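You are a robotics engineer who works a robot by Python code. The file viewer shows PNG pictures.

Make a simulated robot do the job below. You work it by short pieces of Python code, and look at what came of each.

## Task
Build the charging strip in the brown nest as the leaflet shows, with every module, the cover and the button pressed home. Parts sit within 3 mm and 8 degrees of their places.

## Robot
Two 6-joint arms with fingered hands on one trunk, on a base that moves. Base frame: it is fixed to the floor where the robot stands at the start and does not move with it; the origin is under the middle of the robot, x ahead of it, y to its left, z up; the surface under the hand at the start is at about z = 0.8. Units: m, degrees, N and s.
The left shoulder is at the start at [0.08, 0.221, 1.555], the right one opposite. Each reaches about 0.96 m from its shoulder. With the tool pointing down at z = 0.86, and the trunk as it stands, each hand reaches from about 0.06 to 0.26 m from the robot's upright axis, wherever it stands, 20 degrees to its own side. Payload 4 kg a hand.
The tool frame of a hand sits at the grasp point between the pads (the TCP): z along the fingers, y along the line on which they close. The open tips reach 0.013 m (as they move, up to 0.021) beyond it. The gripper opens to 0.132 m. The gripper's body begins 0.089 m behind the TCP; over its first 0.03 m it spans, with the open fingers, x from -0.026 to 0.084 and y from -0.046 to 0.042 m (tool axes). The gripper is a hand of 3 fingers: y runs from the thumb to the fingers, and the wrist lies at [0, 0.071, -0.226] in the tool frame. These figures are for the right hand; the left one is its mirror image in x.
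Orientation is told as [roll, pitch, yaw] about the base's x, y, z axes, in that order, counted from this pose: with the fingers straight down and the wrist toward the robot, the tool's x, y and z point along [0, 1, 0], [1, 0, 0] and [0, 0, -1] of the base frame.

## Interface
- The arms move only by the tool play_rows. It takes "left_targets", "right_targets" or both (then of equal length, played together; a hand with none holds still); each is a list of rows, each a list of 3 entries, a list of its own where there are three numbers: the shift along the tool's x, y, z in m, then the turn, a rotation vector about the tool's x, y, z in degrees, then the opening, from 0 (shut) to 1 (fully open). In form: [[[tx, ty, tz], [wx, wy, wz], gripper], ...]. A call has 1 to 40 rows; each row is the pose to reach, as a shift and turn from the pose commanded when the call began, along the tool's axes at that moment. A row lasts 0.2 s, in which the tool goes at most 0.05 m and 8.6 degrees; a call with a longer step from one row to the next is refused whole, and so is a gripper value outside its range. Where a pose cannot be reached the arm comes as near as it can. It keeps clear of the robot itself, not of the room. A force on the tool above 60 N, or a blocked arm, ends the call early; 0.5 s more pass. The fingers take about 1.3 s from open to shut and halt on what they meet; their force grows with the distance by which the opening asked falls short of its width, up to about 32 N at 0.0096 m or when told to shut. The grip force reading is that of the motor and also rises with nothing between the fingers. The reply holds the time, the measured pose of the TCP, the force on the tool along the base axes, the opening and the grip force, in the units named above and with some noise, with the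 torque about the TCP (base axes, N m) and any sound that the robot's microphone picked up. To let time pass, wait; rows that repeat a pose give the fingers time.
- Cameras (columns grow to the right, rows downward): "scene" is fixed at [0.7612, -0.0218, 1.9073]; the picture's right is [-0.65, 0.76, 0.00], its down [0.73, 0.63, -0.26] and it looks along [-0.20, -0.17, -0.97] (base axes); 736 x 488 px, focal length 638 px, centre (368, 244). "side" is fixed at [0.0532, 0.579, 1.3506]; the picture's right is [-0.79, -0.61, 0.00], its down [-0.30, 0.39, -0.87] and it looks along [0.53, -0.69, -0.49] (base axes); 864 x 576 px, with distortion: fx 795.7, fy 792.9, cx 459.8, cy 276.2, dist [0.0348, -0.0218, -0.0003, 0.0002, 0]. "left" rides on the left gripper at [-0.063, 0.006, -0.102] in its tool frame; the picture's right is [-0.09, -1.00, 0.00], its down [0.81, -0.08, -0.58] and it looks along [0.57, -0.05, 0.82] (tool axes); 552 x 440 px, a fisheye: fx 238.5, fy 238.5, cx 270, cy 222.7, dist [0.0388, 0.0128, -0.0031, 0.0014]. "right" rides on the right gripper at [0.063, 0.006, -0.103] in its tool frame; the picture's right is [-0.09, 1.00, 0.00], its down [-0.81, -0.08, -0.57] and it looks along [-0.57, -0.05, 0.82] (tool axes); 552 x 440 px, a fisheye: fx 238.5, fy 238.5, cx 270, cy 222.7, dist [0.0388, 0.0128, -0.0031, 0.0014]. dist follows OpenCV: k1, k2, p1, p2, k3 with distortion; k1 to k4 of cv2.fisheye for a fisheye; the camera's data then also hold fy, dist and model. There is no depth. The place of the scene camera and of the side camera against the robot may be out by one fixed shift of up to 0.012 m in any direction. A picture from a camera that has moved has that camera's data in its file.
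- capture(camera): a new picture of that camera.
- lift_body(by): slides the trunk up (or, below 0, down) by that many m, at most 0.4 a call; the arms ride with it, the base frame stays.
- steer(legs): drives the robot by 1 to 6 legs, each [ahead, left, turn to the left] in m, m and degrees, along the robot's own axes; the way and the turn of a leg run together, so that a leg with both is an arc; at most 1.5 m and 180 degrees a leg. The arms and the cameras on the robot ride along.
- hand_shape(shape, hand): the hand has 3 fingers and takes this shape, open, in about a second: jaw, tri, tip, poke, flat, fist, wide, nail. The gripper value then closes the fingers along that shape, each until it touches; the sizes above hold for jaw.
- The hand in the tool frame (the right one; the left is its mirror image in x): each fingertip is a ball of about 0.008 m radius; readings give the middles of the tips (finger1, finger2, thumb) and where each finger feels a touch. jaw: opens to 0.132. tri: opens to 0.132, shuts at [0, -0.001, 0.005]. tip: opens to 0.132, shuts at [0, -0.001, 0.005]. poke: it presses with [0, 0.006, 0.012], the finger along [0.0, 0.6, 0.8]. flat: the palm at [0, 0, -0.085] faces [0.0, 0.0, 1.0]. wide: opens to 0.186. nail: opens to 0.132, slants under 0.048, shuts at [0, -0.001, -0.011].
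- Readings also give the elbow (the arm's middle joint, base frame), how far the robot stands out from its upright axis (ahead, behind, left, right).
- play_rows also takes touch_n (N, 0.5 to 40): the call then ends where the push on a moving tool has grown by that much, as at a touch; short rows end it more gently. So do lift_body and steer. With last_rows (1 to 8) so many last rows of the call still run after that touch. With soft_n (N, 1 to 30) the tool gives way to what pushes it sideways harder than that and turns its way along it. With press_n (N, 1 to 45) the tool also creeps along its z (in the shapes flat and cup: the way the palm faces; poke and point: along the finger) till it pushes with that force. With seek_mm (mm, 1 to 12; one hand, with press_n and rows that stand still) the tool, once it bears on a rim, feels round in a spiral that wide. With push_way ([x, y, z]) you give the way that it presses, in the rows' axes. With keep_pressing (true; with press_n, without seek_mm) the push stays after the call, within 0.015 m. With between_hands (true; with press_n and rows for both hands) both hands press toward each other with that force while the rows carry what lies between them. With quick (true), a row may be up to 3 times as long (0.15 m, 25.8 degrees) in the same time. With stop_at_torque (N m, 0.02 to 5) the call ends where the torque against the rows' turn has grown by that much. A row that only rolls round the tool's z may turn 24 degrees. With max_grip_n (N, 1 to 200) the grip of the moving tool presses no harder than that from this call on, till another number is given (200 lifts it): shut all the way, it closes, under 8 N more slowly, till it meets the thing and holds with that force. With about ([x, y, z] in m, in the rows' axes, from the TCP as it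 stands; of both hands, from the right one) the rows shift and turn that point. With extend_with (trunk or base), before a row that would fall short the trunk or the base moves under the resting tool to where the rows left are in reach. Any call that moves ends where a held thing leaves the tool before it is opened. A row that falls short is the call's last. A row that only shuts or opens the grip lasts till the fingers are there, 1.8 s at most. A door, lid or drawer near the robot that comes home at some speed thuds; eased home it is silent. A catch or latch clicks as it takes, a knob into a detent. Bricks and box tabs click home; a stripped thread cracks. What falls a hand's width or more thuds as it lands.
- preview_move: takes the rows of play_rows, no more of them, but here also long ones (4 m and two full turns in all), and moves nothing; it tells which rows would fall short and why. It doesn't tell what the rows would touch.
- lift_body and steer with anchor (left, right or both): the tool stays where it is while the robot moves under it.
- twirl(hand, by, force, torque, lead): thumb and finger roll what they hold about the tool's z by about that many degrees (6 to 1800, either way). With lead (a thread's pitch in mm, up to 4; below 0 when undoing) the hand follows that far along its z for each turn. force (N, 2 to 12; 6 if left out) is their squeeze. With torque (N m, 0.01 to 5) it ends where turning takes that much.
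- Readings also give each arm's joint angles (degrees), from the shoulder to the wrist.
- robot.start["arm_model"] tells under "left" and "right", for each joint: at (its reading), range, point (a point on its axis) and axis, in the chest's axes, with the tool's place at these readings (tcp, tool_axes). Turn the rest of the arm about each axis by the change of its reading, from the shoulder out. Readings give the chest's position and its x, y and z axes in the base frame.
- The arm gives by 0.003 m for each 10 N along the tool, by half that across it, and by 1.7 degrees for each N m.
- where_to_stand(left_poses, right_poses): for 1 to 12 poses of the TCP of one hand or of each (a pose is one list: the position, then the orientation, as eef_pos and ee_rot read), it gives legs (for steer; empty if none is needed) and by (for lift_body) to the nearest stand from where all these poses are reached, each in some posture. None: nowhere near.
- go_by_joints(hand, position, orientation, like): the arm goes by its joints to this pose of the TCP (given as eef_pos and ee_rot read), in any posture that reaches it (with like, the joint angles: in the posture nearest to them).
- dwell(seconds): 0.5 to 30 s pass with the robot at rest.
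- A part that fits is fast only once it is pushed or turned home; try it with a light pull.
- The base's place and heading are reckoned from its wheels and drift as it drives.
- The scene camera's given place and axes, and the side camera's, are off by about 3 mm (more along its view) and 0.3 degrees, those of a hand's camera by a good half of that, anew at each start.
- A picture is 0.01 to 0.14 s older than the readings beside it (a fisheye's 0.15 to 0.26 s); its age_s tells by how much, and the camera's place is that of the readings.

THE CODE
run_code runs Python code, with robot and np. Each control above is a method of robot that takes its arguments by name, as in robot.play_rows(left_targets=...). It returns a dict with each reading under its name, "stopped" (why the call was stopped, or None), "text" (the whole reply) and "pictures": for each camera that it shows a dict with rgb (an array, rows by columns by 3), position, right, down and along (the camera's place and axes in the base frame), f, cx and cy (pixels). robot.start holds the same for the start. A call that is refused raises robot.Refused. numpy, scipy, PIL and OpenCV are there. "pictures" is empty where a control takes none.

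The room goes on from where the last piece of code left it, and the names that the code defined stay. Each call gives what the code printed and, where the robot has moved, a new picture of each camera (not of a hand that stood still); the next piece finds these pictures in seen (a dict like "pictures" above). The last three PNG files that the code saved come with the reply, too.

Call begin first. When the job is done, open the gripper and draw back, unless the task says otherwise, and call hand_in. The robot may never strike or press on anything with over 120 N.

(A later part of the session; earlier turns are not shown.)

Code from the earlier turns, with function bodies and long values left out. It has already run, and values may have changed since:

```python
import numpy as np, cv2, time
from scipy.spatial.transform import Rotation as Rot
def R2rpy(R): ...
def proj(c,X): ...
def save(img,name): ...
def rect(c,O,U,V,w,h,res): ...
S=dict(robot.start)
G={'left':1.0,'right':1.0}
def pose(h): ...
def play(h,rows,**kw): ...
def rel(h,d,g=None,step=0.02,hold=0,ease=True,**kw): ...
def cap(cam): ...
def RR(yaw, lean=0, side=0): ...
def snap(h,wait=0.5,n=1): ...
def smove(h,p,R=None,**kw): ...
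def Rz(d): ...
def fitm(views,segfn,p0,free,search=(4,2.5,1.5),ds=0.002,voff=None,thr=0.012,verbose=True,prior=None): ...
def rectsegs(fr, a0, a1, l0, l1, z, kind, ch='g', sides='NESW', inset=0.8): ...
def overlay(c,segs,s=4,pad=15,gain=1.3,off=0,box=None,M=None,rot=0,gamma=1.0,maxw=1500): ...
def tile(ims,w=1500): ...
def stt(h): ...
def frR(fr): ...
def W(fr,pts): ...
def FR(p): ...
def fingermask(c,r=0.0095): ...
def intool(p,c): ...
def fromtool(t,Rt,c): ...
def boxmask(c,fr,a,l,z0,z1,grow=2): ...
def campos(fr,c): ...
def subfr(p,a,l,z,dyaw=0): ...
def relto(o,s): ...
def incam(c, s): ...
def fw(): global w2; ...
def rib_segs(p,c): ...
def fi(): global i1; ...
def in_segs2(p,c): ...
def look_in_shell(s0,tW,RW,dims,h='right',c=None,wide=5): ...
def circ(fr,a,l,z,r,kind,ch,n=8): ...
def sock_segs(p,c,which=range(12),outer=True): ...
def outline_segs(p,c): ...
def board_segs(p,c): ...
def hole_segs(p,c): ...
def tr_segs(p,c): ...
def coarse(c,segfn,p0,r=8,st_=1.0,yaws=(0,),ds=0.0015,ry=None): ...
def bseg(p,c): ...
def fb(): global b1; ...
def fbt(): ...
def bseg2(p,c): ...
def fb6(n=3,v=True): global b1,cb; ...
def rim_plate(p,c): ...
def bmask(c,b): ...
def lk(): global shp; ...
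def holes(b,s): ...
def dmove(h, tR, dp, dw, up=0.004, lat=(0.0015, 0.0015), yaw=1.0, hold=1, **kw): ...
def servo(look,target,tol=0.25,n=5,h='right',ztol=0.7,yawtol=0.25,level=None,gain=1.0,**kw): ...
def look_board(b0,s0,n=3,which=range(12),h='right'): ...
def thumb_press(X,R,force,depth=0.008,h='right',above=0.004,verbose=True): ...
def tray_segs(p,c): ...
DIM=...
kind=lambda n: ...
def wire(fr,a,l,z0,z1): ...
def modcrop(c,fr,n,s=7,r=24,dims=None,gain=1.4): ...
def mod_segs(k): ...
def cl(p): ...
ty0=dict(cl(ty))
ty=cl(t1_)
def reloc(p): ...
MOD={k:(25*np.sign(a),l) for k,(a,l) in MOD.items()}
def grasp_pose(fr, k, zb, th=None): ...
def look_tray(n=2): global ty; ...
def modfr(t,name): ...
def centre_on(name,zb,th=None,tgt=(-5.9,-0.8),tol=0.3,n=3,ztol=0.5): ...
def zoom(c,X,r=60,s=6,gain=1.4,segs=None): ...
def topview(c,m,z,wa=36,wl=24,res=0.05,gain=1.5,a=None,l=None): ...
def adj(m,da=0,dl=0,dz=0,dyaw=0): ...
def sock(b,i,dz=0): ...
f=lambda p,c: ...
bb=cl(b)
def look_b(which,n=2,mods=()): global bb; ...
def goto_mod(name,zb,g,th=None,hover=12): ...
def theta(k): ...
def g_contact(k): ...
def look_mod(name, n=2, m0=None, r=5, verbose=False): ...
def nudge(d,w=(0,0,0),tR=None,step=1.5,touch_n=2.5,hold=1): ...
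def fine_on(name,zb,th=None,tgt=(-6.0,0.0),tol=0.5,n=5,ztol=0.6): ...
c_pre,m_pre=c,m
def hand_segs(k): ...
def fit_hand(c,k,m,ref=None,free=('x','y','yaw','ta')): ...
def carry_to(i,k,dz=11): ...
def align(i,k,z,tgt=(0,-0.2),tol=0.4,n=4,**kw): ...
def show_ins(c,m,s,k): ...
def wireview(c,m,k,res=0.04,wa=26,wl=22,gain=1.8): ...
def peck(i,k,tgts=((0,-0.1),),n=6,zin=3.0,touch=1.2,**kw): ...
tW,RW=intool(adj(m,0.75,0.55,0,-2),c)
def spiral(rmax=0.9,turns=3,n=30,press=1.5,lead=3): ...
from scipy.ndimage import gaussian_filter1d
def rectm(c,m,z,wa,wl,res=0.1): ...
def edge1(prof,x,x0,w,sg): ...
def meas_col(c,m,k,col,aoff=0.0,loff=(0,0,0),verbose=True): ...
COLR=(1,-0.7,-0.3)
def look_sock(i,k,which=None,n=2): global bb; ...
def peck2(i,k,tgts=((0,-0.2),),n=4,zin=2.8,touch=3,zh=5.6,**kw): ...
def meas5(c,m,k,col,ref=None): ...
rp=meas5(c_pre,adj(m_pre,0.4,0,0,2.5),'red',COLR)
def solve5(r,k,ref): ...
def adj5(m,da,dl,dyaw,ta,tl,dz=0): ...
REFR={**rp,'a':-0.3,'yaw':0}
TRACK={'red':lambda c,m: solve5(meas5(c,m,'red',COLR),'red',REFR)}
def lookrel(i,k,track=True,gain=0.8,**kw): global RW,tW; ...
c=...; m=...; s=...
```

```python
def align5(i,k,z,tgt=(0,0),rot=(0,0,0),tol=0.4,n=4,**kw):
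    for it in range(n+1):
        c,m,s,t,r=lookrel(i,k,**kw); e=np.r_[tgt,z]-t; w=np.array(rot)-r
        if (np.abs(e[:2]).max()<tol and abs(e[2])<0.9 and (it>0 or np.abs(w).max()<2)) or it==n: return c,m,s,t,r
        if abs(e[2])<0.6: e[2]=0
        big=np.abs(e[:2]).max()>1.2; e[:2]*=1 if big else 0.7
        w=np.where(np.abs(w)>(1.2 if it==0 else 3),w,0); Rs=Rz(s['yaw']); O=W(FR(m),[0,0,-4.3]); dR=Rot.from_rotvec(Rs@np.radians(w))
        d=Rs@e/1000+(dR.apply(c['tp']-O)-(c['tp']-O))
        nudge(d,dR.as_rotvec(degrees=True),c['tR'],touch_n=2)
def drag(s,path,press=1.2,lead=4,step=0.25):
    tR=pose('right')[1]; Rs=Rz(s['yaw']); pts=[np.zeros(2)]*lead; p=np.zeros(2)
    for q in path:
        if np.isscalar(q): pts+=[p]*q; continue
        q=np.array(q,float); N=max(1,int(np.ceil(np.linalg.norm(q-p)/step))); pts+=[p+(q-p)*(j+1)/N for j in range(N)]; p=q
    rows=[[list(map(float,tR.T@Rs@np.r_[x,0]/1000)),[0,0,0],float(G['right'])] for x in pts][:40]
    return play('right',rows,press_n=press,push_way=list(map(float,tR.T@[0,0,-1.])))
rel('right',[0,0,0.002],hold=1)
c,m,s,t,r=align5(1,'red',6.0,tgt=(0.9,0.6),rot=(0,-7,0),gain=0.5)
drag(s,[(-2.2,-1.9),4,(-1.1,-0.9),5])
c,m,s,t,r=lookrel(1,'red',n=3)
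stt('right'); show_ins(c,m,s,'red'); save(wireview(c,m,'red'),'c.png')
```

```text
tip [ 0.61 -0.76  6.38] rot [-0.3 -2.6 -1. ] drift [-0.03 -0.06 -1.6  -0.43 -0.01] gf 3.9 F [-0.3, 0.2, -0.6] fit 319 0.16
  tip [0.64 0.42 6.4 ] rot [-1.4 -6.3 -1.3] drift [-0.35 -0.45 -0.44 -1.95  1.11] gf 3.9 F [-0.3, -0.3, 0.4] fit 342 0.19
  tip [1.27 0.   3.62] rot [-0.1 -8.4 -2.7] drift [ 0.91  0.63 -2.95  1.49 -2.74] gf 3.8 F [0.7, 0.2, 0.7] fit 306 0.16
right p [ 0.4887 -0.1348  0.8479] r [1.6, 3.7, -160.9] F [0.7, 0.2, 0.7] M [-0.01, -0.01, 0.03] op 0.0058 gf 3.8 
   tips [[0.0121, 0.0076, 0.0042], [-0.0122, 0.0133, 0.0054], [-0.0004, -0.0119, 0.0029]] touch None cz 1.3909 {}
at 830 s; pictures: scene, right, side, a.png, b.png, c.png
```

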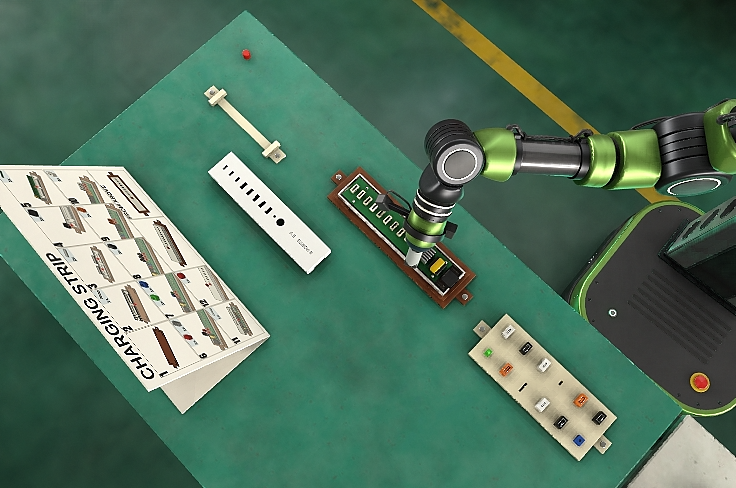

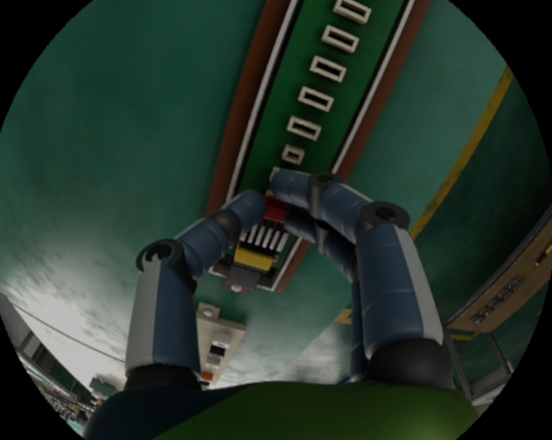

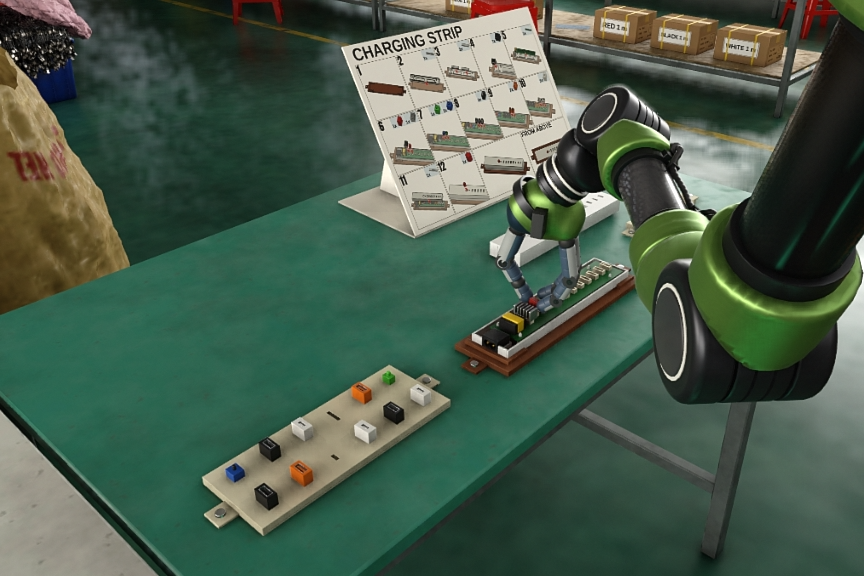

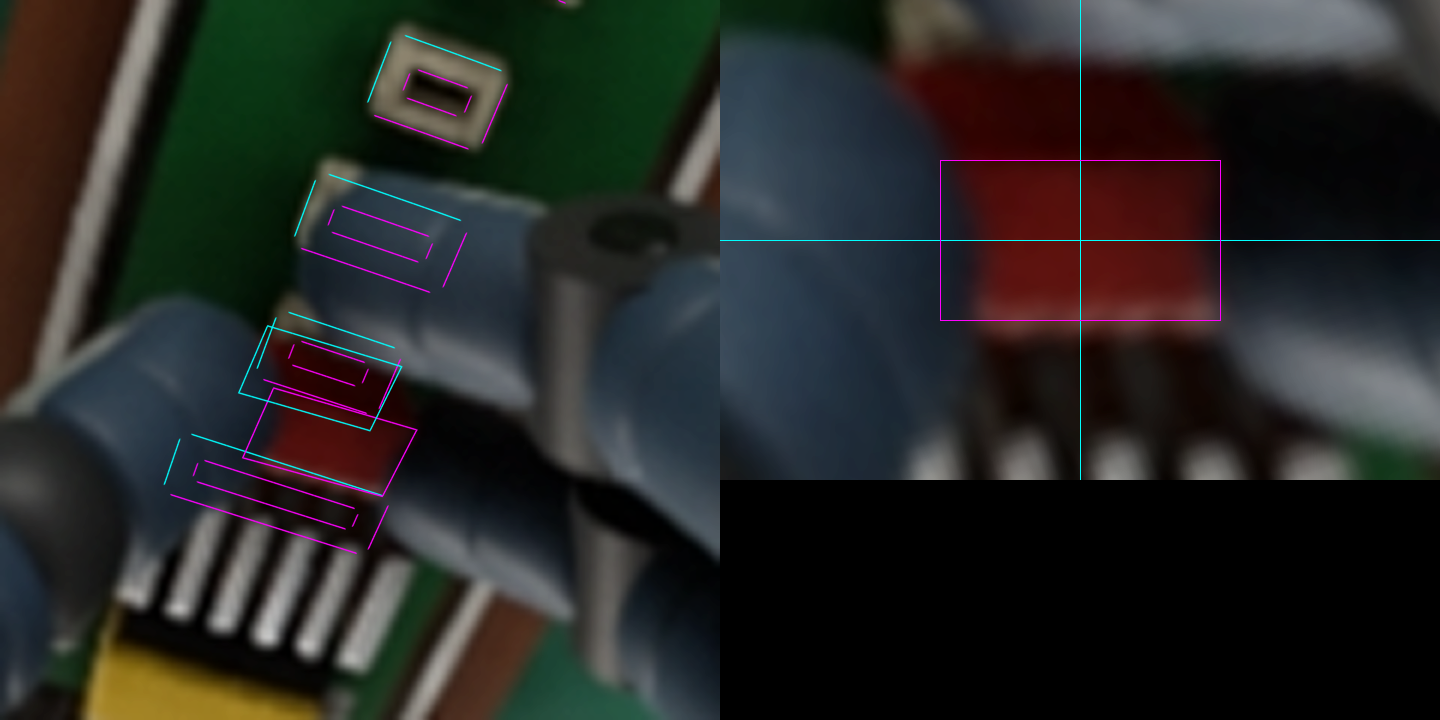

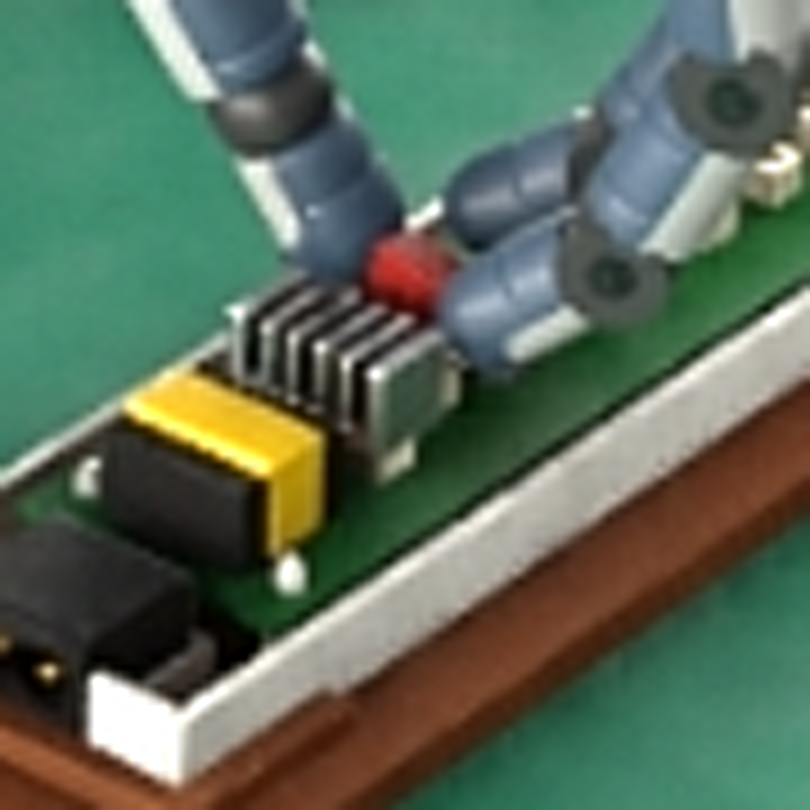

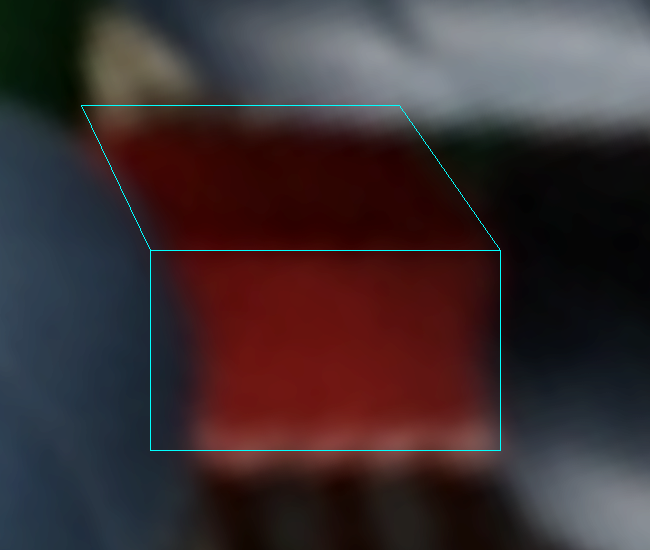

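```python
LB=4.4
def raycorr(c,m,dz):
    # move the model along the line of sight so that it gets dz higher
    O=W(FR(m),[0,0,8]); v=c['position']-O; d=v/v[2]*dz; return {**m,'x':m['x']+d[0],'y':m['y']+d[1],'z':m['z']+d[2]}
def gridpeck(i,k,pts,touch=1.3,zin=2.4,gain=0.6,**kw):
    global tW,RW
    c,m,s,t,r=lookrel(i,k,gain=gain,**kw); log=[]
    for q in pts:
        Rs=Rz(s['yaw']); tR=c['tR']; up=max(LB+1.3-t[2],0); e=np.array(q)-t[:2]
        if up>0.2: nudge([0,0,up/1000],touch_n=None,hold=0)
        nudge(Rs@np.r_[e,0]/1000,touch_n=None,hold=1)
        rel('right',[0,0,-(t[2]+up+0.3)/1000],step=0.0006,ease=False,touch_n=touch)
        c,m,s,t,r=lookrel(i,k,gain=gain,**kw); log.append(t.copy())
        if t[2]<zin: print('IN at aim',q); return True,(c,m,s,t,r),log
        tW,RW=intool(raycorr(c,m,0.4*(LB-t[2])),c)
    return False,(c,m,s,t,r),log
_play=play
import io,contextlib
def quiet(f,*a,**k):
    b=io.StringIO()
    with contextlib.redirect_stdout(b): r=f(*a,**k)
    print('\n'.join(x for x in b.getvalue().split('\n') if x and 'the force on the tool changed by as much' not in x)); return r
rel('right',[0,0,0.003],step=0.001,hold=1)
c,m,s,t,r=lookrel(1,'red',n=3)
p,R=pose('right'); R2=RR(R2rpy(R)[2]+1); O=W(FR(m),[0,0,-4]); dR=Rot.from_matrix(R2@R.T)
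nudge(dR.apply(p-O)-(p-O),dR.as_rotvec(degrees=True),touch_n=None)
c,m,s,t,r=lookrel(1,'red',n=3); tW,RW=intool(raycorr(c,m,0.6),c)
ok,(c,m,s,t,r),log=quiet(gridpeck,1,'red',[(0,0),(0.6,0),(0.6,-0.5),(0,-0.5),(1.1,-0.2),(0.6,0.5),(0,0.5),(-0.6,0)])
stt('right'); show_ins(c,m,s,'red'); save(wireview(c,m,'red'),'c.png')
```

```text
tip [0.9  0.01 5.8 ] rot [ 0.9 -8.6 -4.1] drift [-0.11  0.15 -2.77  1.05 -0.1 ] gf 4.2 F [0.2, 0.4, -0.5] fit 318 0.16
  tip [1.44 0.25 6.51] rot [ 0.2 -4.  -3.4] drift [-0.27 -0.1  -0.83 -0.74  1.03] gf 4.7 F [-0.4, -0.1, 0.6] fit 333 0.16
  tip [ 1.47 -0.26  6.73] rot [-0.6 -4.  -3. ] drift [ 0.15 -0.2   0.9  -1.28 -0.07] gf 4.3 F [-0.8, -0.8, 0.1] fit 347 0.17
  tip [ 0.01 -0.05  5.33] rot [ 0.3 -4.4 -2.4] drift [ 0.03  0.28  1.09  1.57 -0.36] gf 3.7 F [-0.7, -0.2, -0.6] fit 317 0.14
  tip [0.   0.29 5.02] rot [ 0.7 -4.2 -1.7] drift [-0.11 -0.05  1.5   0.77  0.35] gf 4.2 F [0.0, 0.2, -0.6] fit 339 0.18
  tip [0.06 0.05 4.42] rot [ 1.4 -3.3 -2.1] drift [-0.31  0.27 -1.06  1.22  1.25] gf 4.3 F [0.0, -0.2, -1.0] fit 318 0.19
  tip [ 1.19 -0.26  4.63] rot [ 3.6 -4.6 -1.9] drift [ 0.76  0.61  0.48  3.61 -2.22] gf 4.2 F [0.1, 0.2, 0.3] fit 318 0.17
  tip [ 0.92 -0.14  4.48] rot [ 4.8 -5.  -1.9] drift [-0.12  0.42 -0.03  2.01 -0.56] gf 4.0 F [-0.5, 0.4, -0.7] fit 318 0.15
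  tip [0.1  0.54 4.65] rot [ 3.9 -4.6 -2.5] drift [-0.22 -0.38 -1.11 -1.62  0.77] gf 4.0 F [-0.2, -0.4, -0.5] fit 318 0.17
  tip [0.66 0.33 4.34] rot [ 4.  -5.3 -2.8] drift [ 0.27  0.1  -0.47  0.04 -1.24] gf 4.2 F [-0.7, 0.4, 0.8] fit 315 0.17
  tip [-1.1   0.06  4.46] rot [ 4.6 -4.4 -2.6] drift [-0.44  0.32  0.47  1.23  1.32] gf 4.4 F [-0.1, 0.5, -0.1] fit 312 0.16
right p [ 0.4876 -0.1357  0.8468] r [0.1, 0.5, -160.1] F [-0.1, 0.5, -0.1] M [0.02, -0.02, -0.02] op 0.0055 gf 4.4 
   tips [[0.0121, 0.0076, 0.0042], [-0.0122, 0.0133, 0.0054], [-0.0004, -0.0119, 0.0029]] touch None cz 1.3909 {}
at 858 s; pictures: scene, right, side, a.png, b.png, c.png
```

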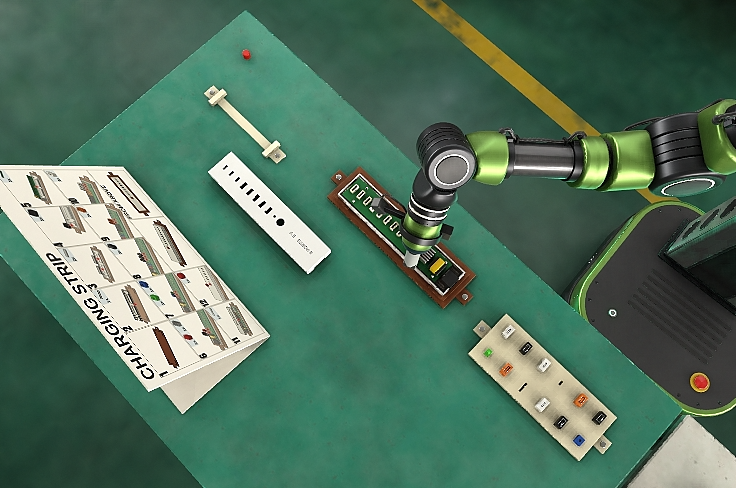

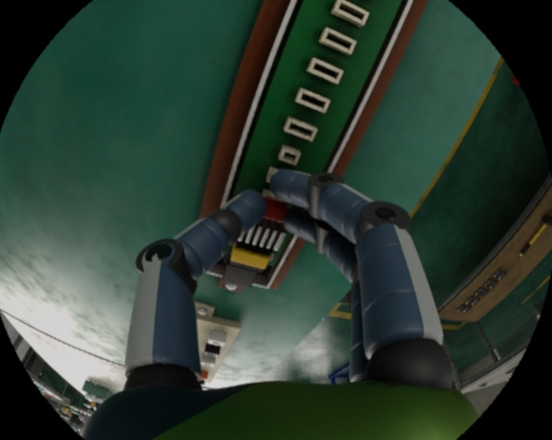

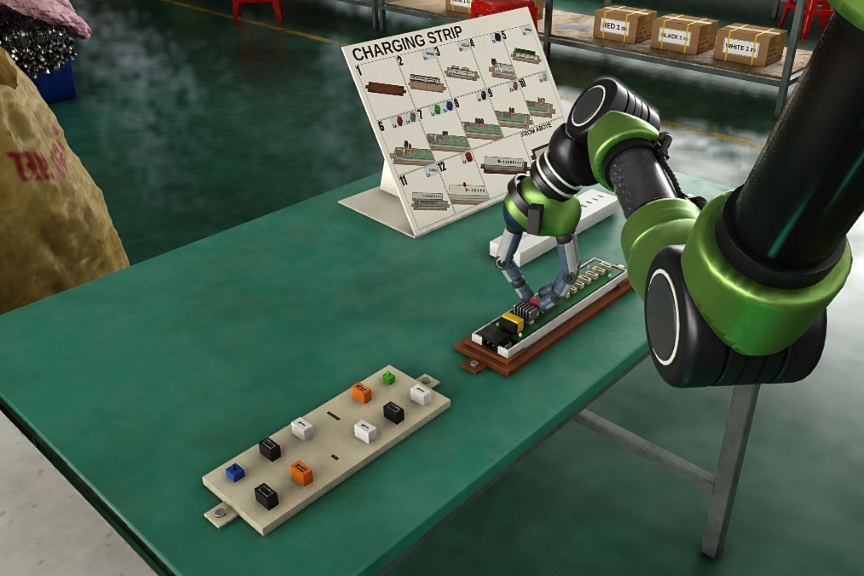

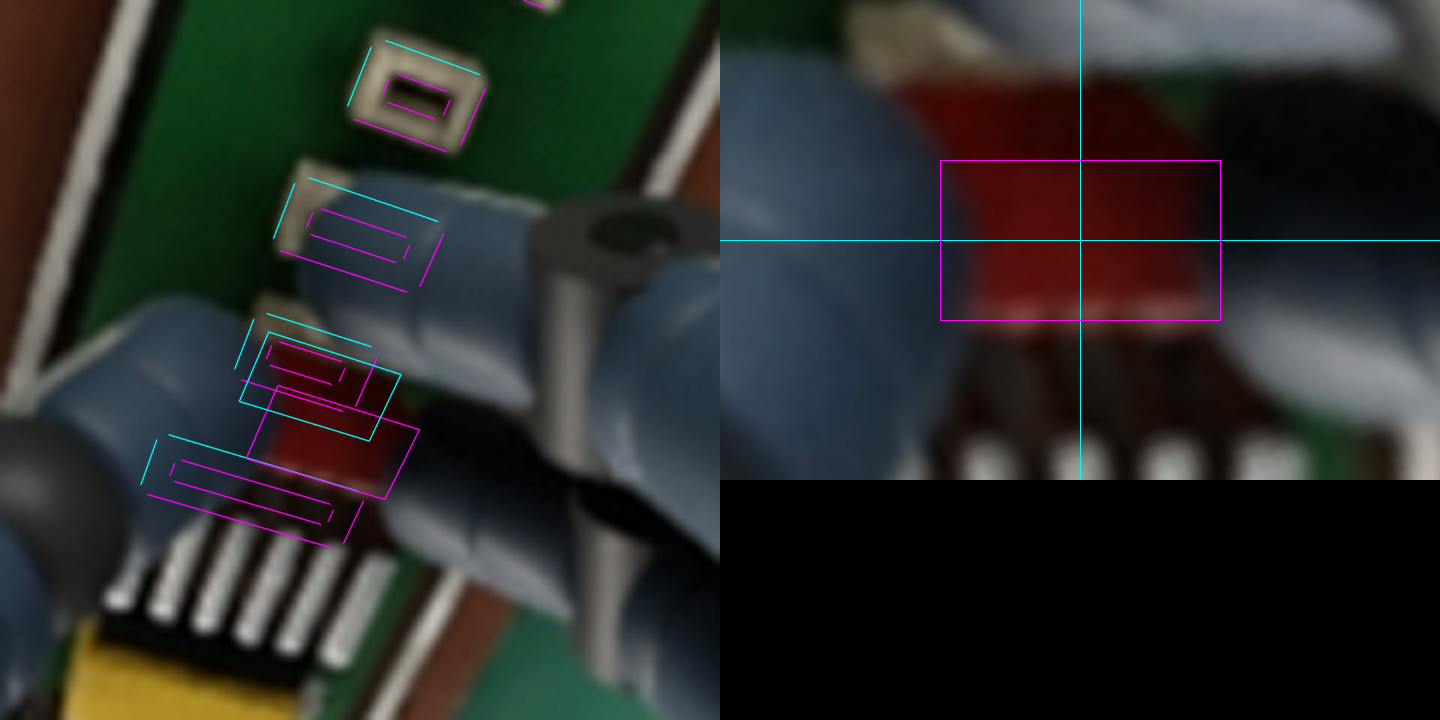

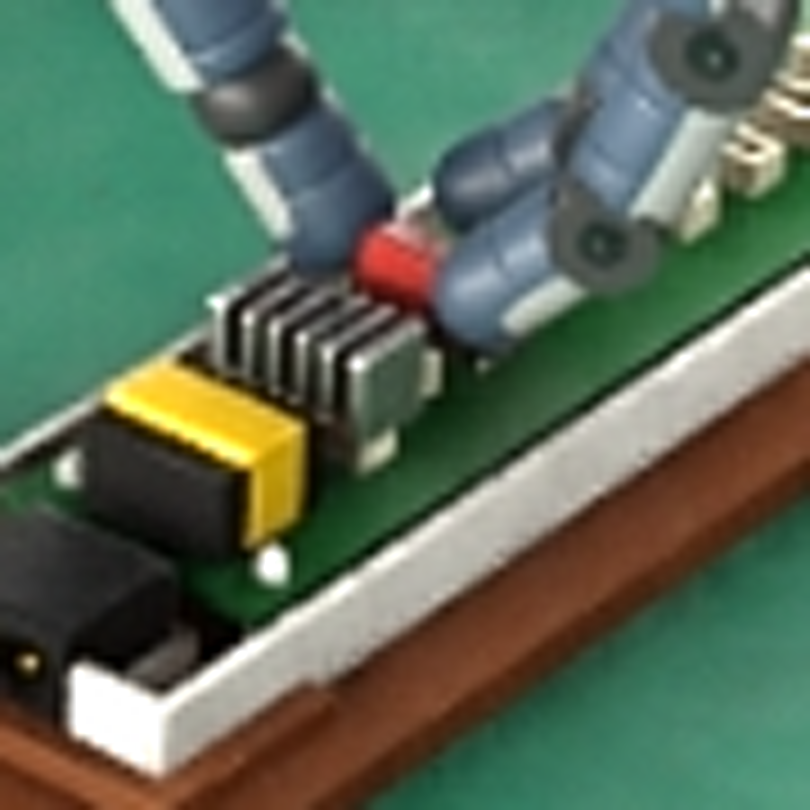

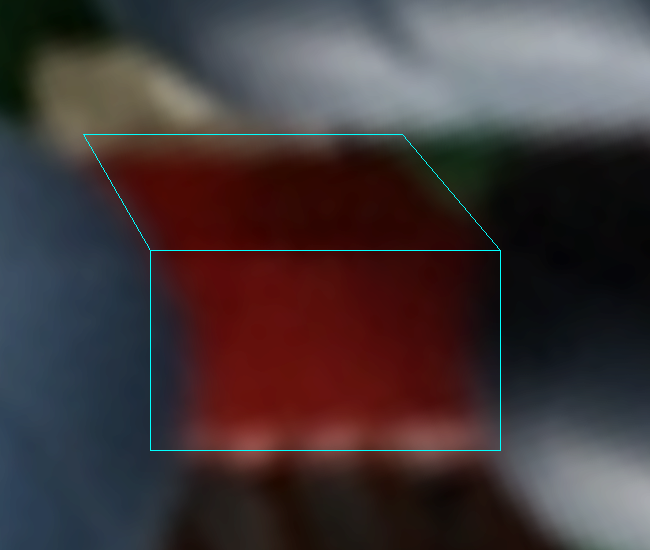

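```python
rel('right',[0,0,0.033],step=0.006)
EMPTY={'sink':9.5,'red':4.5}
def tray2(p,c):
    s=tray_segs(p,c); fr=FR(p)
    for n,h in EMPTY.items():
        a,l=MOD[n]; h=p.get('h_'+n,h); w=p.get('sw',2.0)
        s+=rectsegs(fr,a-h,a+h,l-w,l+w,0,-1,(1,0,0),inset=0.7)
    return s
mt=modfr(ty,'red'); R=RR(R2rpy(pose('right')[1])[2]+2.5); p=W(FR(mt),[0,0,30])-R@tW
smove('right',np.r_[p[:2]+[0,0.012],0.88],R,step=0.03); smove('right',p+[0,0.012,0],R,step=0.008,hold=1)
c=fingermask(snap('right',n=4)); m=fromtool(tW,RW,c); c['mask']|=boxmask(c,FR(m),7,4,0,11)
t=coarse(c,tray2,ty,r=3); t=fitm([c],tray2,{**t,'sw':2.0,'h_sink':9.5,'h_red':4.5},['x','y','yaw','z','sw','h_sink','h_red'],search=(2,1.5,1),ds=0.0007)
save(overlay(c,tray2(t,c),5,box=(150,60,400,290)),'a.png'); save(wireview(c,m,'red'),'c.png')
sd=dict(cap('side')); acc=sd['rgb'].astype(np.float32)
for i in range(5): acc+=cap('side')['rgb']
sd['rgb']=(acc/6).astype(np.uint8); save(zoom(sd,W(FR(m),[0,0,0]),r=35,s=13),'b.png')
```

```text
{'x': 532.87, 'y': 173.25, 'yaw': -5.24, 'z': 810.03, 'sw': 1.66, 'h_sink': 9.28, 'h_red': 4.5} n [604] med 0.05
at 866 s; pictures: scene, right, side, a.png, c.png, b.png
```

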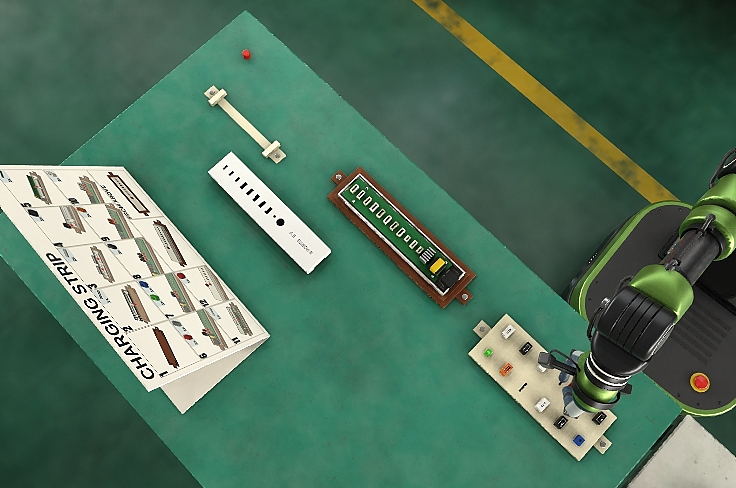

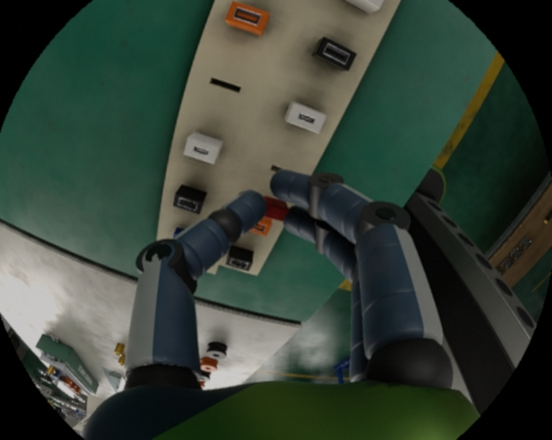

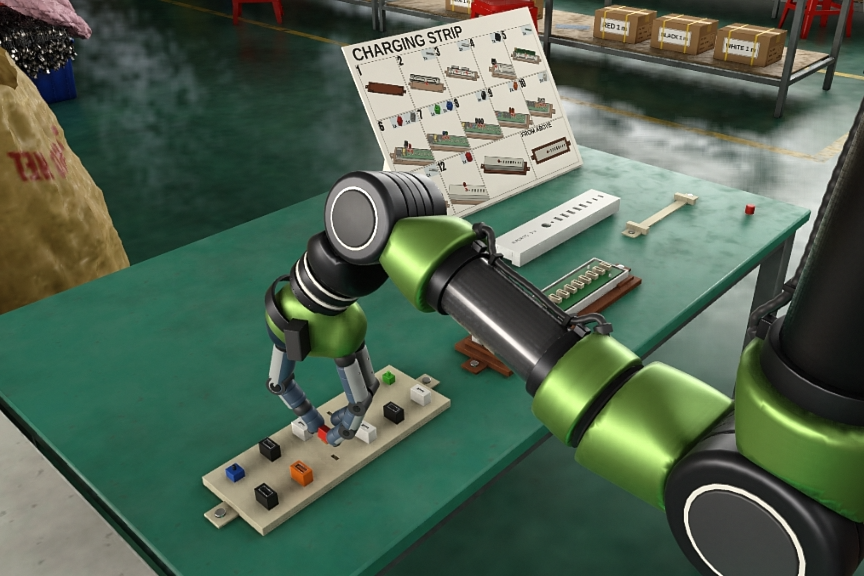

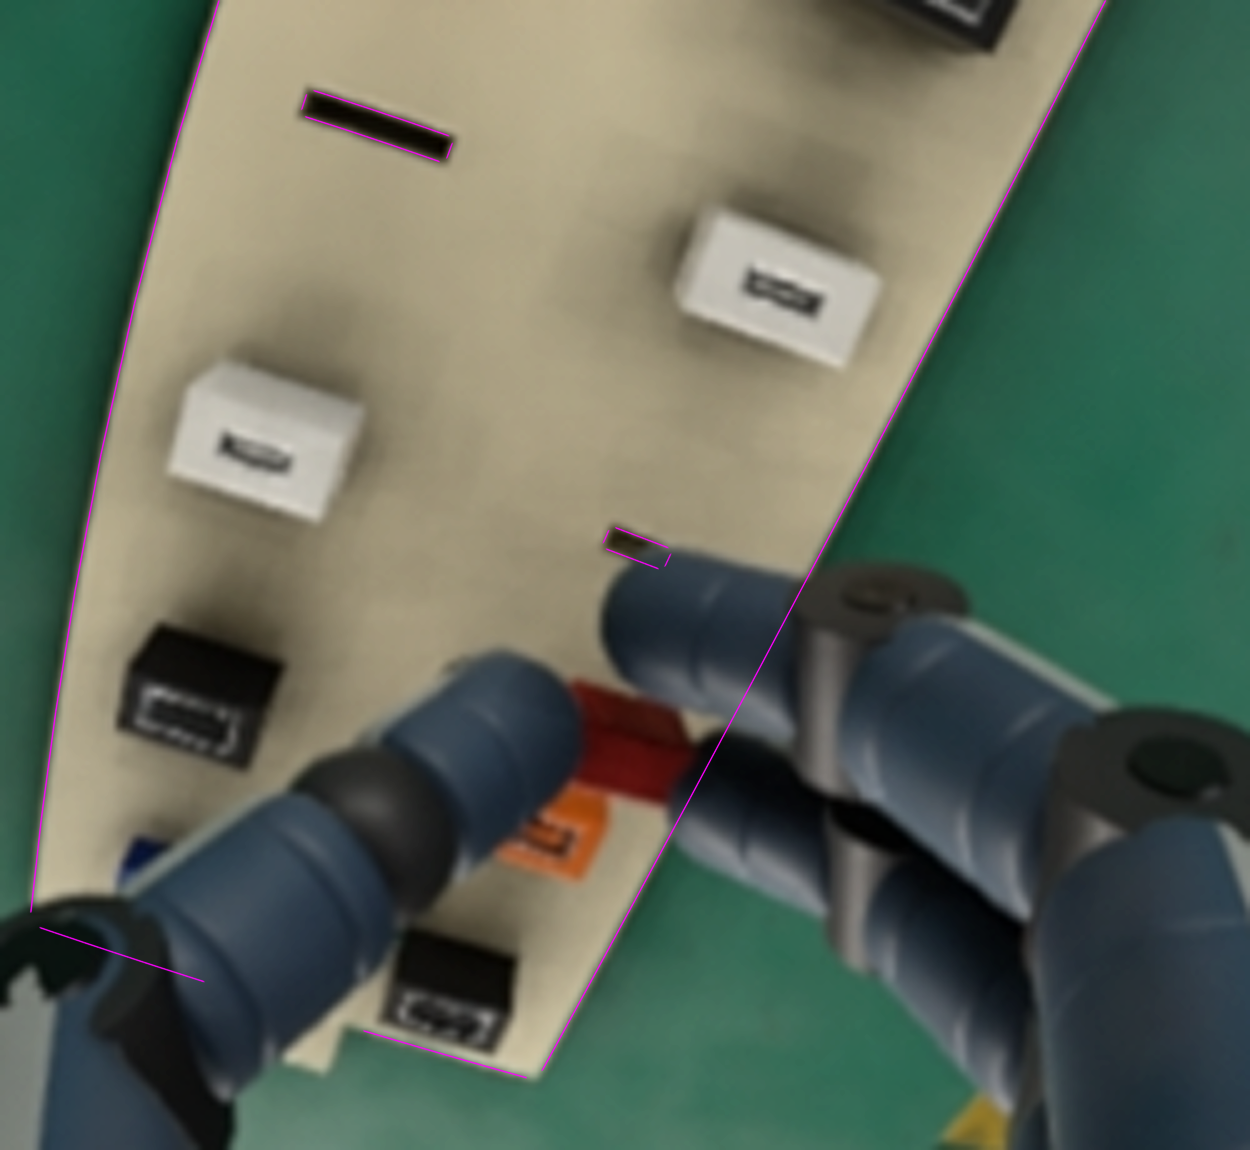

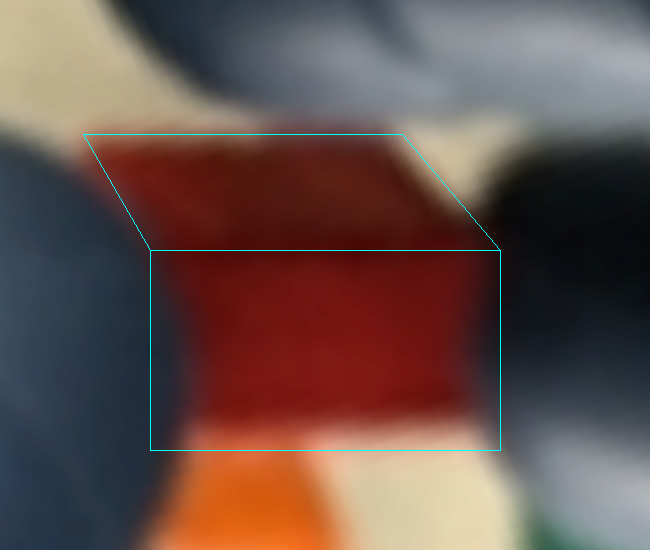

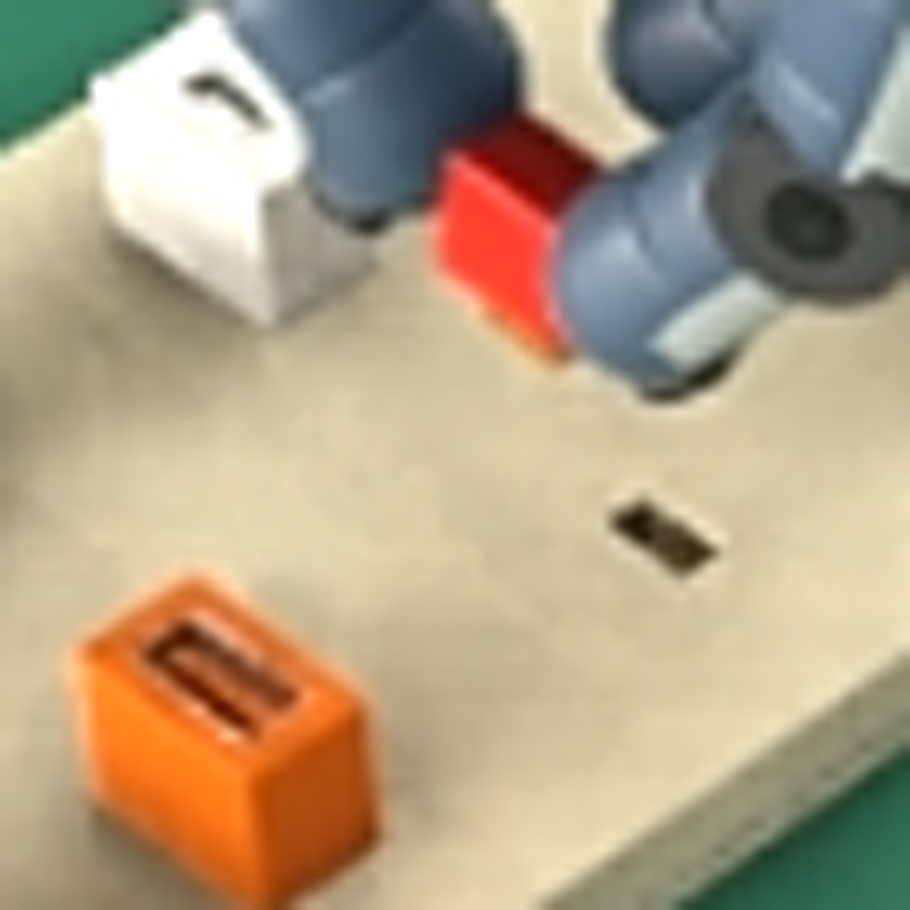

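```python
EMPTY={'sink':9.28,'red':4.28}
def tray2(p,c):
    s=tray_segs(p,c); fr=FR(p)
    for n,h in EMPTY.items():
        a,l=MOD[n]; s+=rectsegs(fr,a-h,a+h,l-1.66,l+1.66,0,-1,(1,0,0),inset=0.7)
    return s
_look_sock=look_sock
def look_sock(i,k,which=None,n=2):
    if not isinstance(i,str): return _look_sock(i,k,which,n)
    c=fingermask(snap('right',n=n)); m=fromtool(tW,RW,c); a,l,h=DIM[k]; c['mask']|=boxmask(c,FR(m),a,l,0,h)
    t=coarse(c,tray2,ty,r=3); t=fitm([c],tray2,t,['x','y','yaw','z'],search=(2,1.5,1),ds=0.0007,verbose=False)
    s=modfr(t,i); s['_n']=t['_n']; s['_e']=t['_e']; s['t']=t; return c,m,s
rel('right',[0,-0.012,-0.017],step=0.004,hold=1)
for j in range(3): c,m,s,t,r=lookrel('red','red',n=3)
im1=wireview(c,m,'red')
c,m,s,t,r=align5('red','red',7,gain=0.5,tol=0.35)
save(tile([im1,wireview(c,m,'red')]),'c.png')
save(overlay(c,tray2(s['t'],c)+wire(FR(m),7,4,0,11),8,box=(220,150,330,250)),'a.png')
sd=cap('side'); save(zoom(sd,W(FR(m),[0,0,0]),r=30,s=13),'b.png')
```

```text
tip [ 0.16 -2.   10.98] rot [ 0.7 -5.   0.3] drift [ 0.32 -1.05  1.14 -4.71 -0.86] gf 4.0 F [0.2, -0.8, 0.1] fit 563 0.05
  tip [ 0.42 -2.25 11.08] rot [-0.9 -5.7  0.5] drift [ 0.17 -0.16  0.27 -1.94 -0.87] gf 4.3 F [0.2, 0.0, -0.8] fit 562 0.05
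  tip [ 0.76 -2.26 11.12] rot [-0.7 -7.   0.5] drift [ 0.22 -0.05 -0.01  0.22 -1.65] gf 3.7 F [0.2, -1.0, -0.5] fit 562 0.05
  tip [ 0.75 -2.34 11.1 ] rot [-0.9 -7.4  0.5] drift [-0.04 -0.09  0.14 -0.36 -0.77] gf 3.9 F [0.2, 0.2, 0.5] fit 563 0.05
  tip [-0.7   0.57  7.83] rot [-0.4  0.4 -0.1] drift [-0.15  0.13 -1.25  1.13  0.56] gf 4.7 F [-0.8, -0.4, 0.2] fit 547 0.07
  tip [-0.24 -0.73  6.29] rot [0.2 0.5 0.7] drift [0.06 0.14 1.63 1.15 0.2 ] gf 3.7 F [0.3, -0.3, 0.2] fit 547 0.08
  tip [-0.17 -0.41  6.92] rot [0.4 0.6 0.2] drift [-0.07  0.05 -1.11  0.41  0.35] gf 3.6 F [-0.1, -0.7, 0.0] fit 550 0.06
  tip [0.47 0.44 7.36] rot [-0.2  0.9 -1.1] drift [-0.19 -0.11 -2.62 -1.13  0.59] gf 3.9 F [-0.5, 0.6, 0.3] fit 548 0.09
at 876 s; pictures: scene, right, side, c.png, a.png, b.png
```

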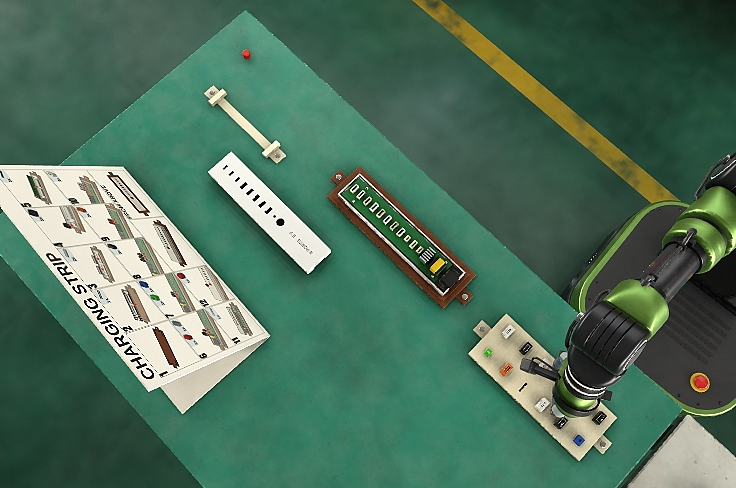

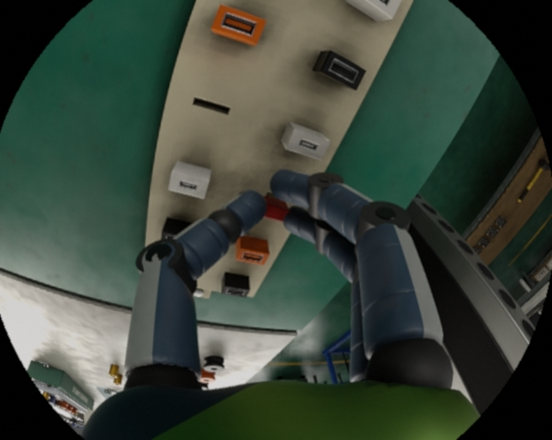

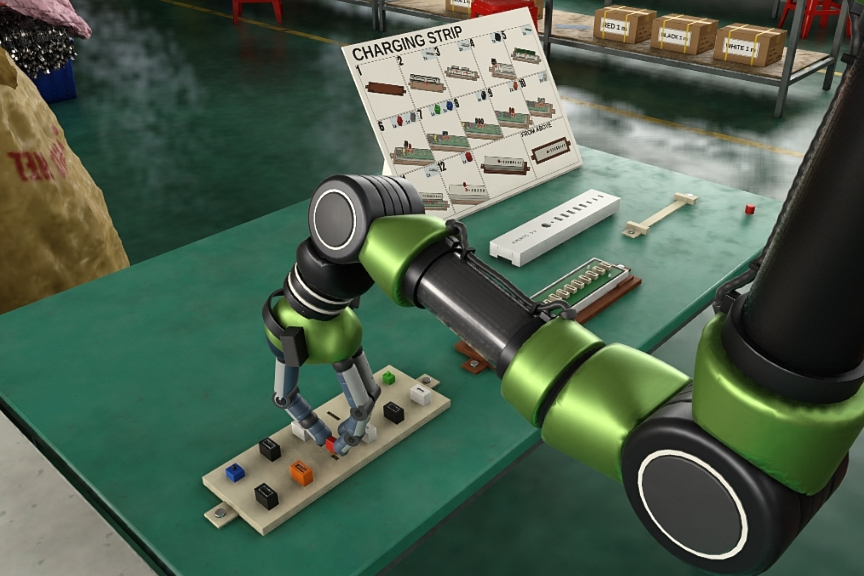

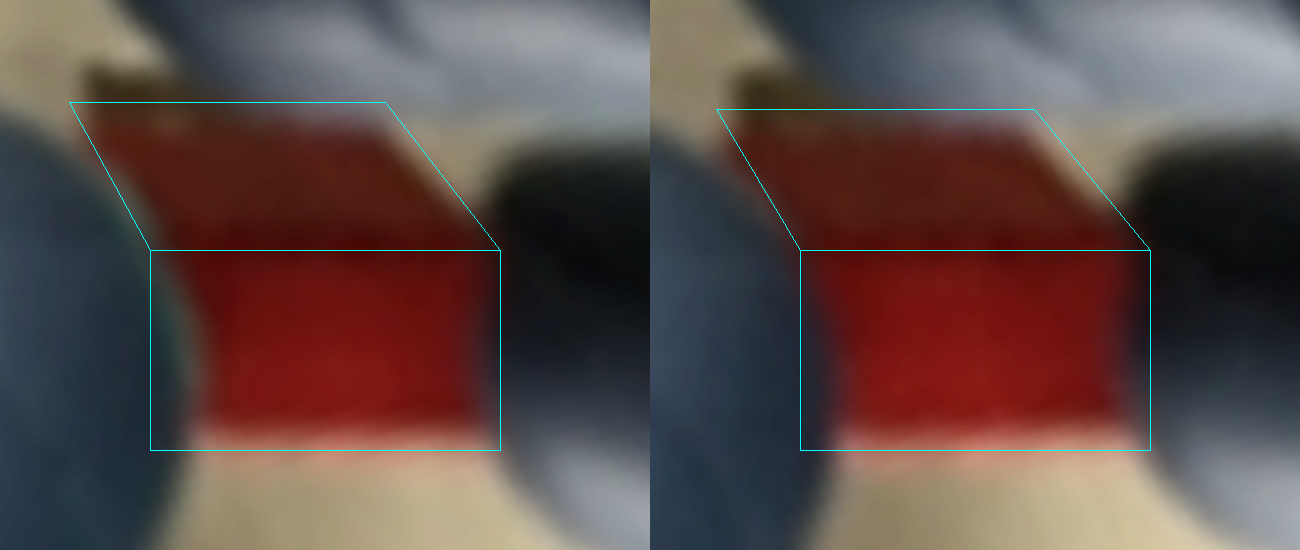

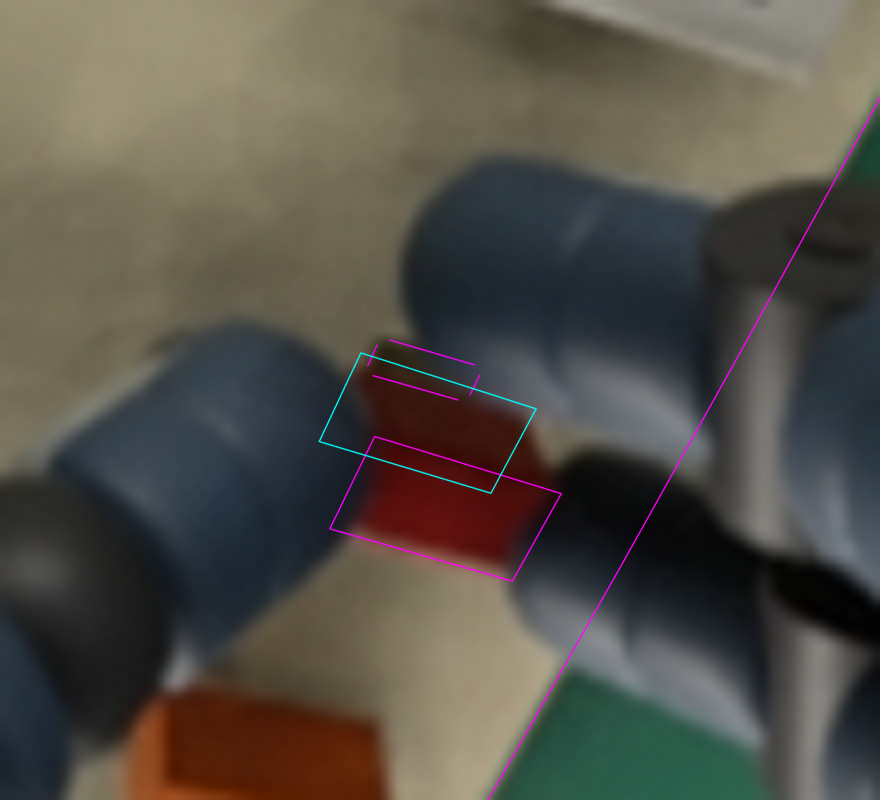

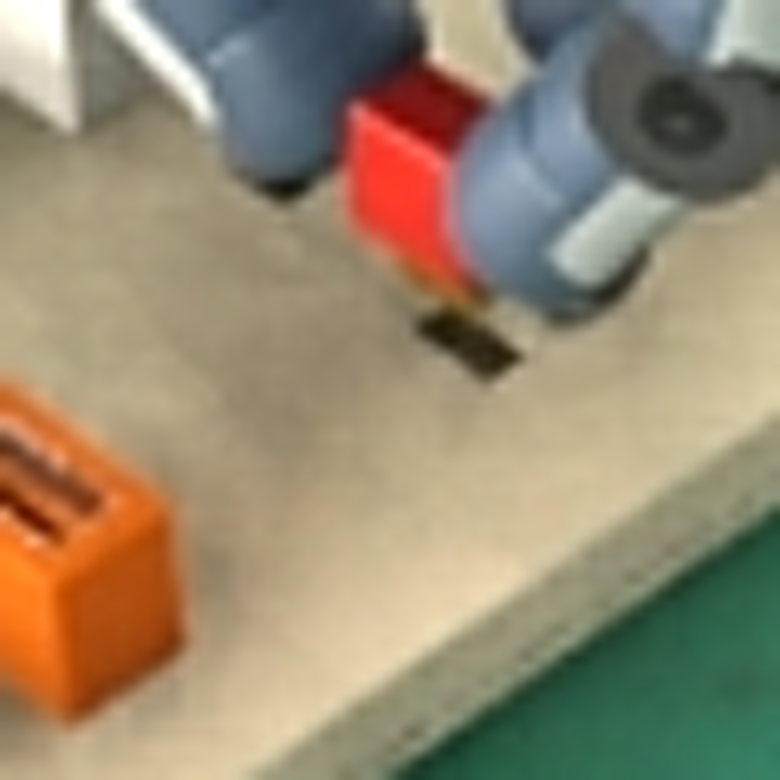

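```python
def avgcap(cam,n=6):
    c=dict(cap(cam)); acc=c['rgb'].astype(np.float32)
    for i in range(n-1): acc+=cap(cam)['rgb']
    c['rgb']=(acc/n+.5).astype(np.uint8); return c
def sidez(X,r=16,s=22,n=6):
    sd=avgcap('side',n); uv=proj(sd,X).round().astype(int)
    im=sd['rgb'][uv[1]-r:uv[1]+r,uv[0]-r:uv[0]+r]; return cv2.resize(im,None,fx=s,fy=s,interpolation=cv2.INTER_CUBIC)
Xs=W(FR(modfr(ty0,'red')),[4,-7,3])
c,m,s,t,r=lookrel('red','red',track=False,n=3); i1=sidez(Xs)
nudge(Rz(-5.2)@[-0.0004,-0.0018,-0.0015],touch_n=1.3)
c,m,s,t,r=lookrel('red','red',track=False,n=3); i2=sidez(Xs)
save(tile([i1,i2]),'b.png'); save(wireview(c,m,'red'),'c.png')
```

```text
tip [0.49 0.35 7.4 ] rot [-0.2  0.9 -1.1] drift None gf 4.4 F [0.1, 1.1, 0.9] fit 544 0.09
  tip [-0.62 -2.2   5.36] rot [-0.3  0.9 -1.1] drift None gf 3.8 F [-0.3, -0.3, 0.0] fit 546 0.1
at 878 s; pictures: scene, side, b.png, c.png
```

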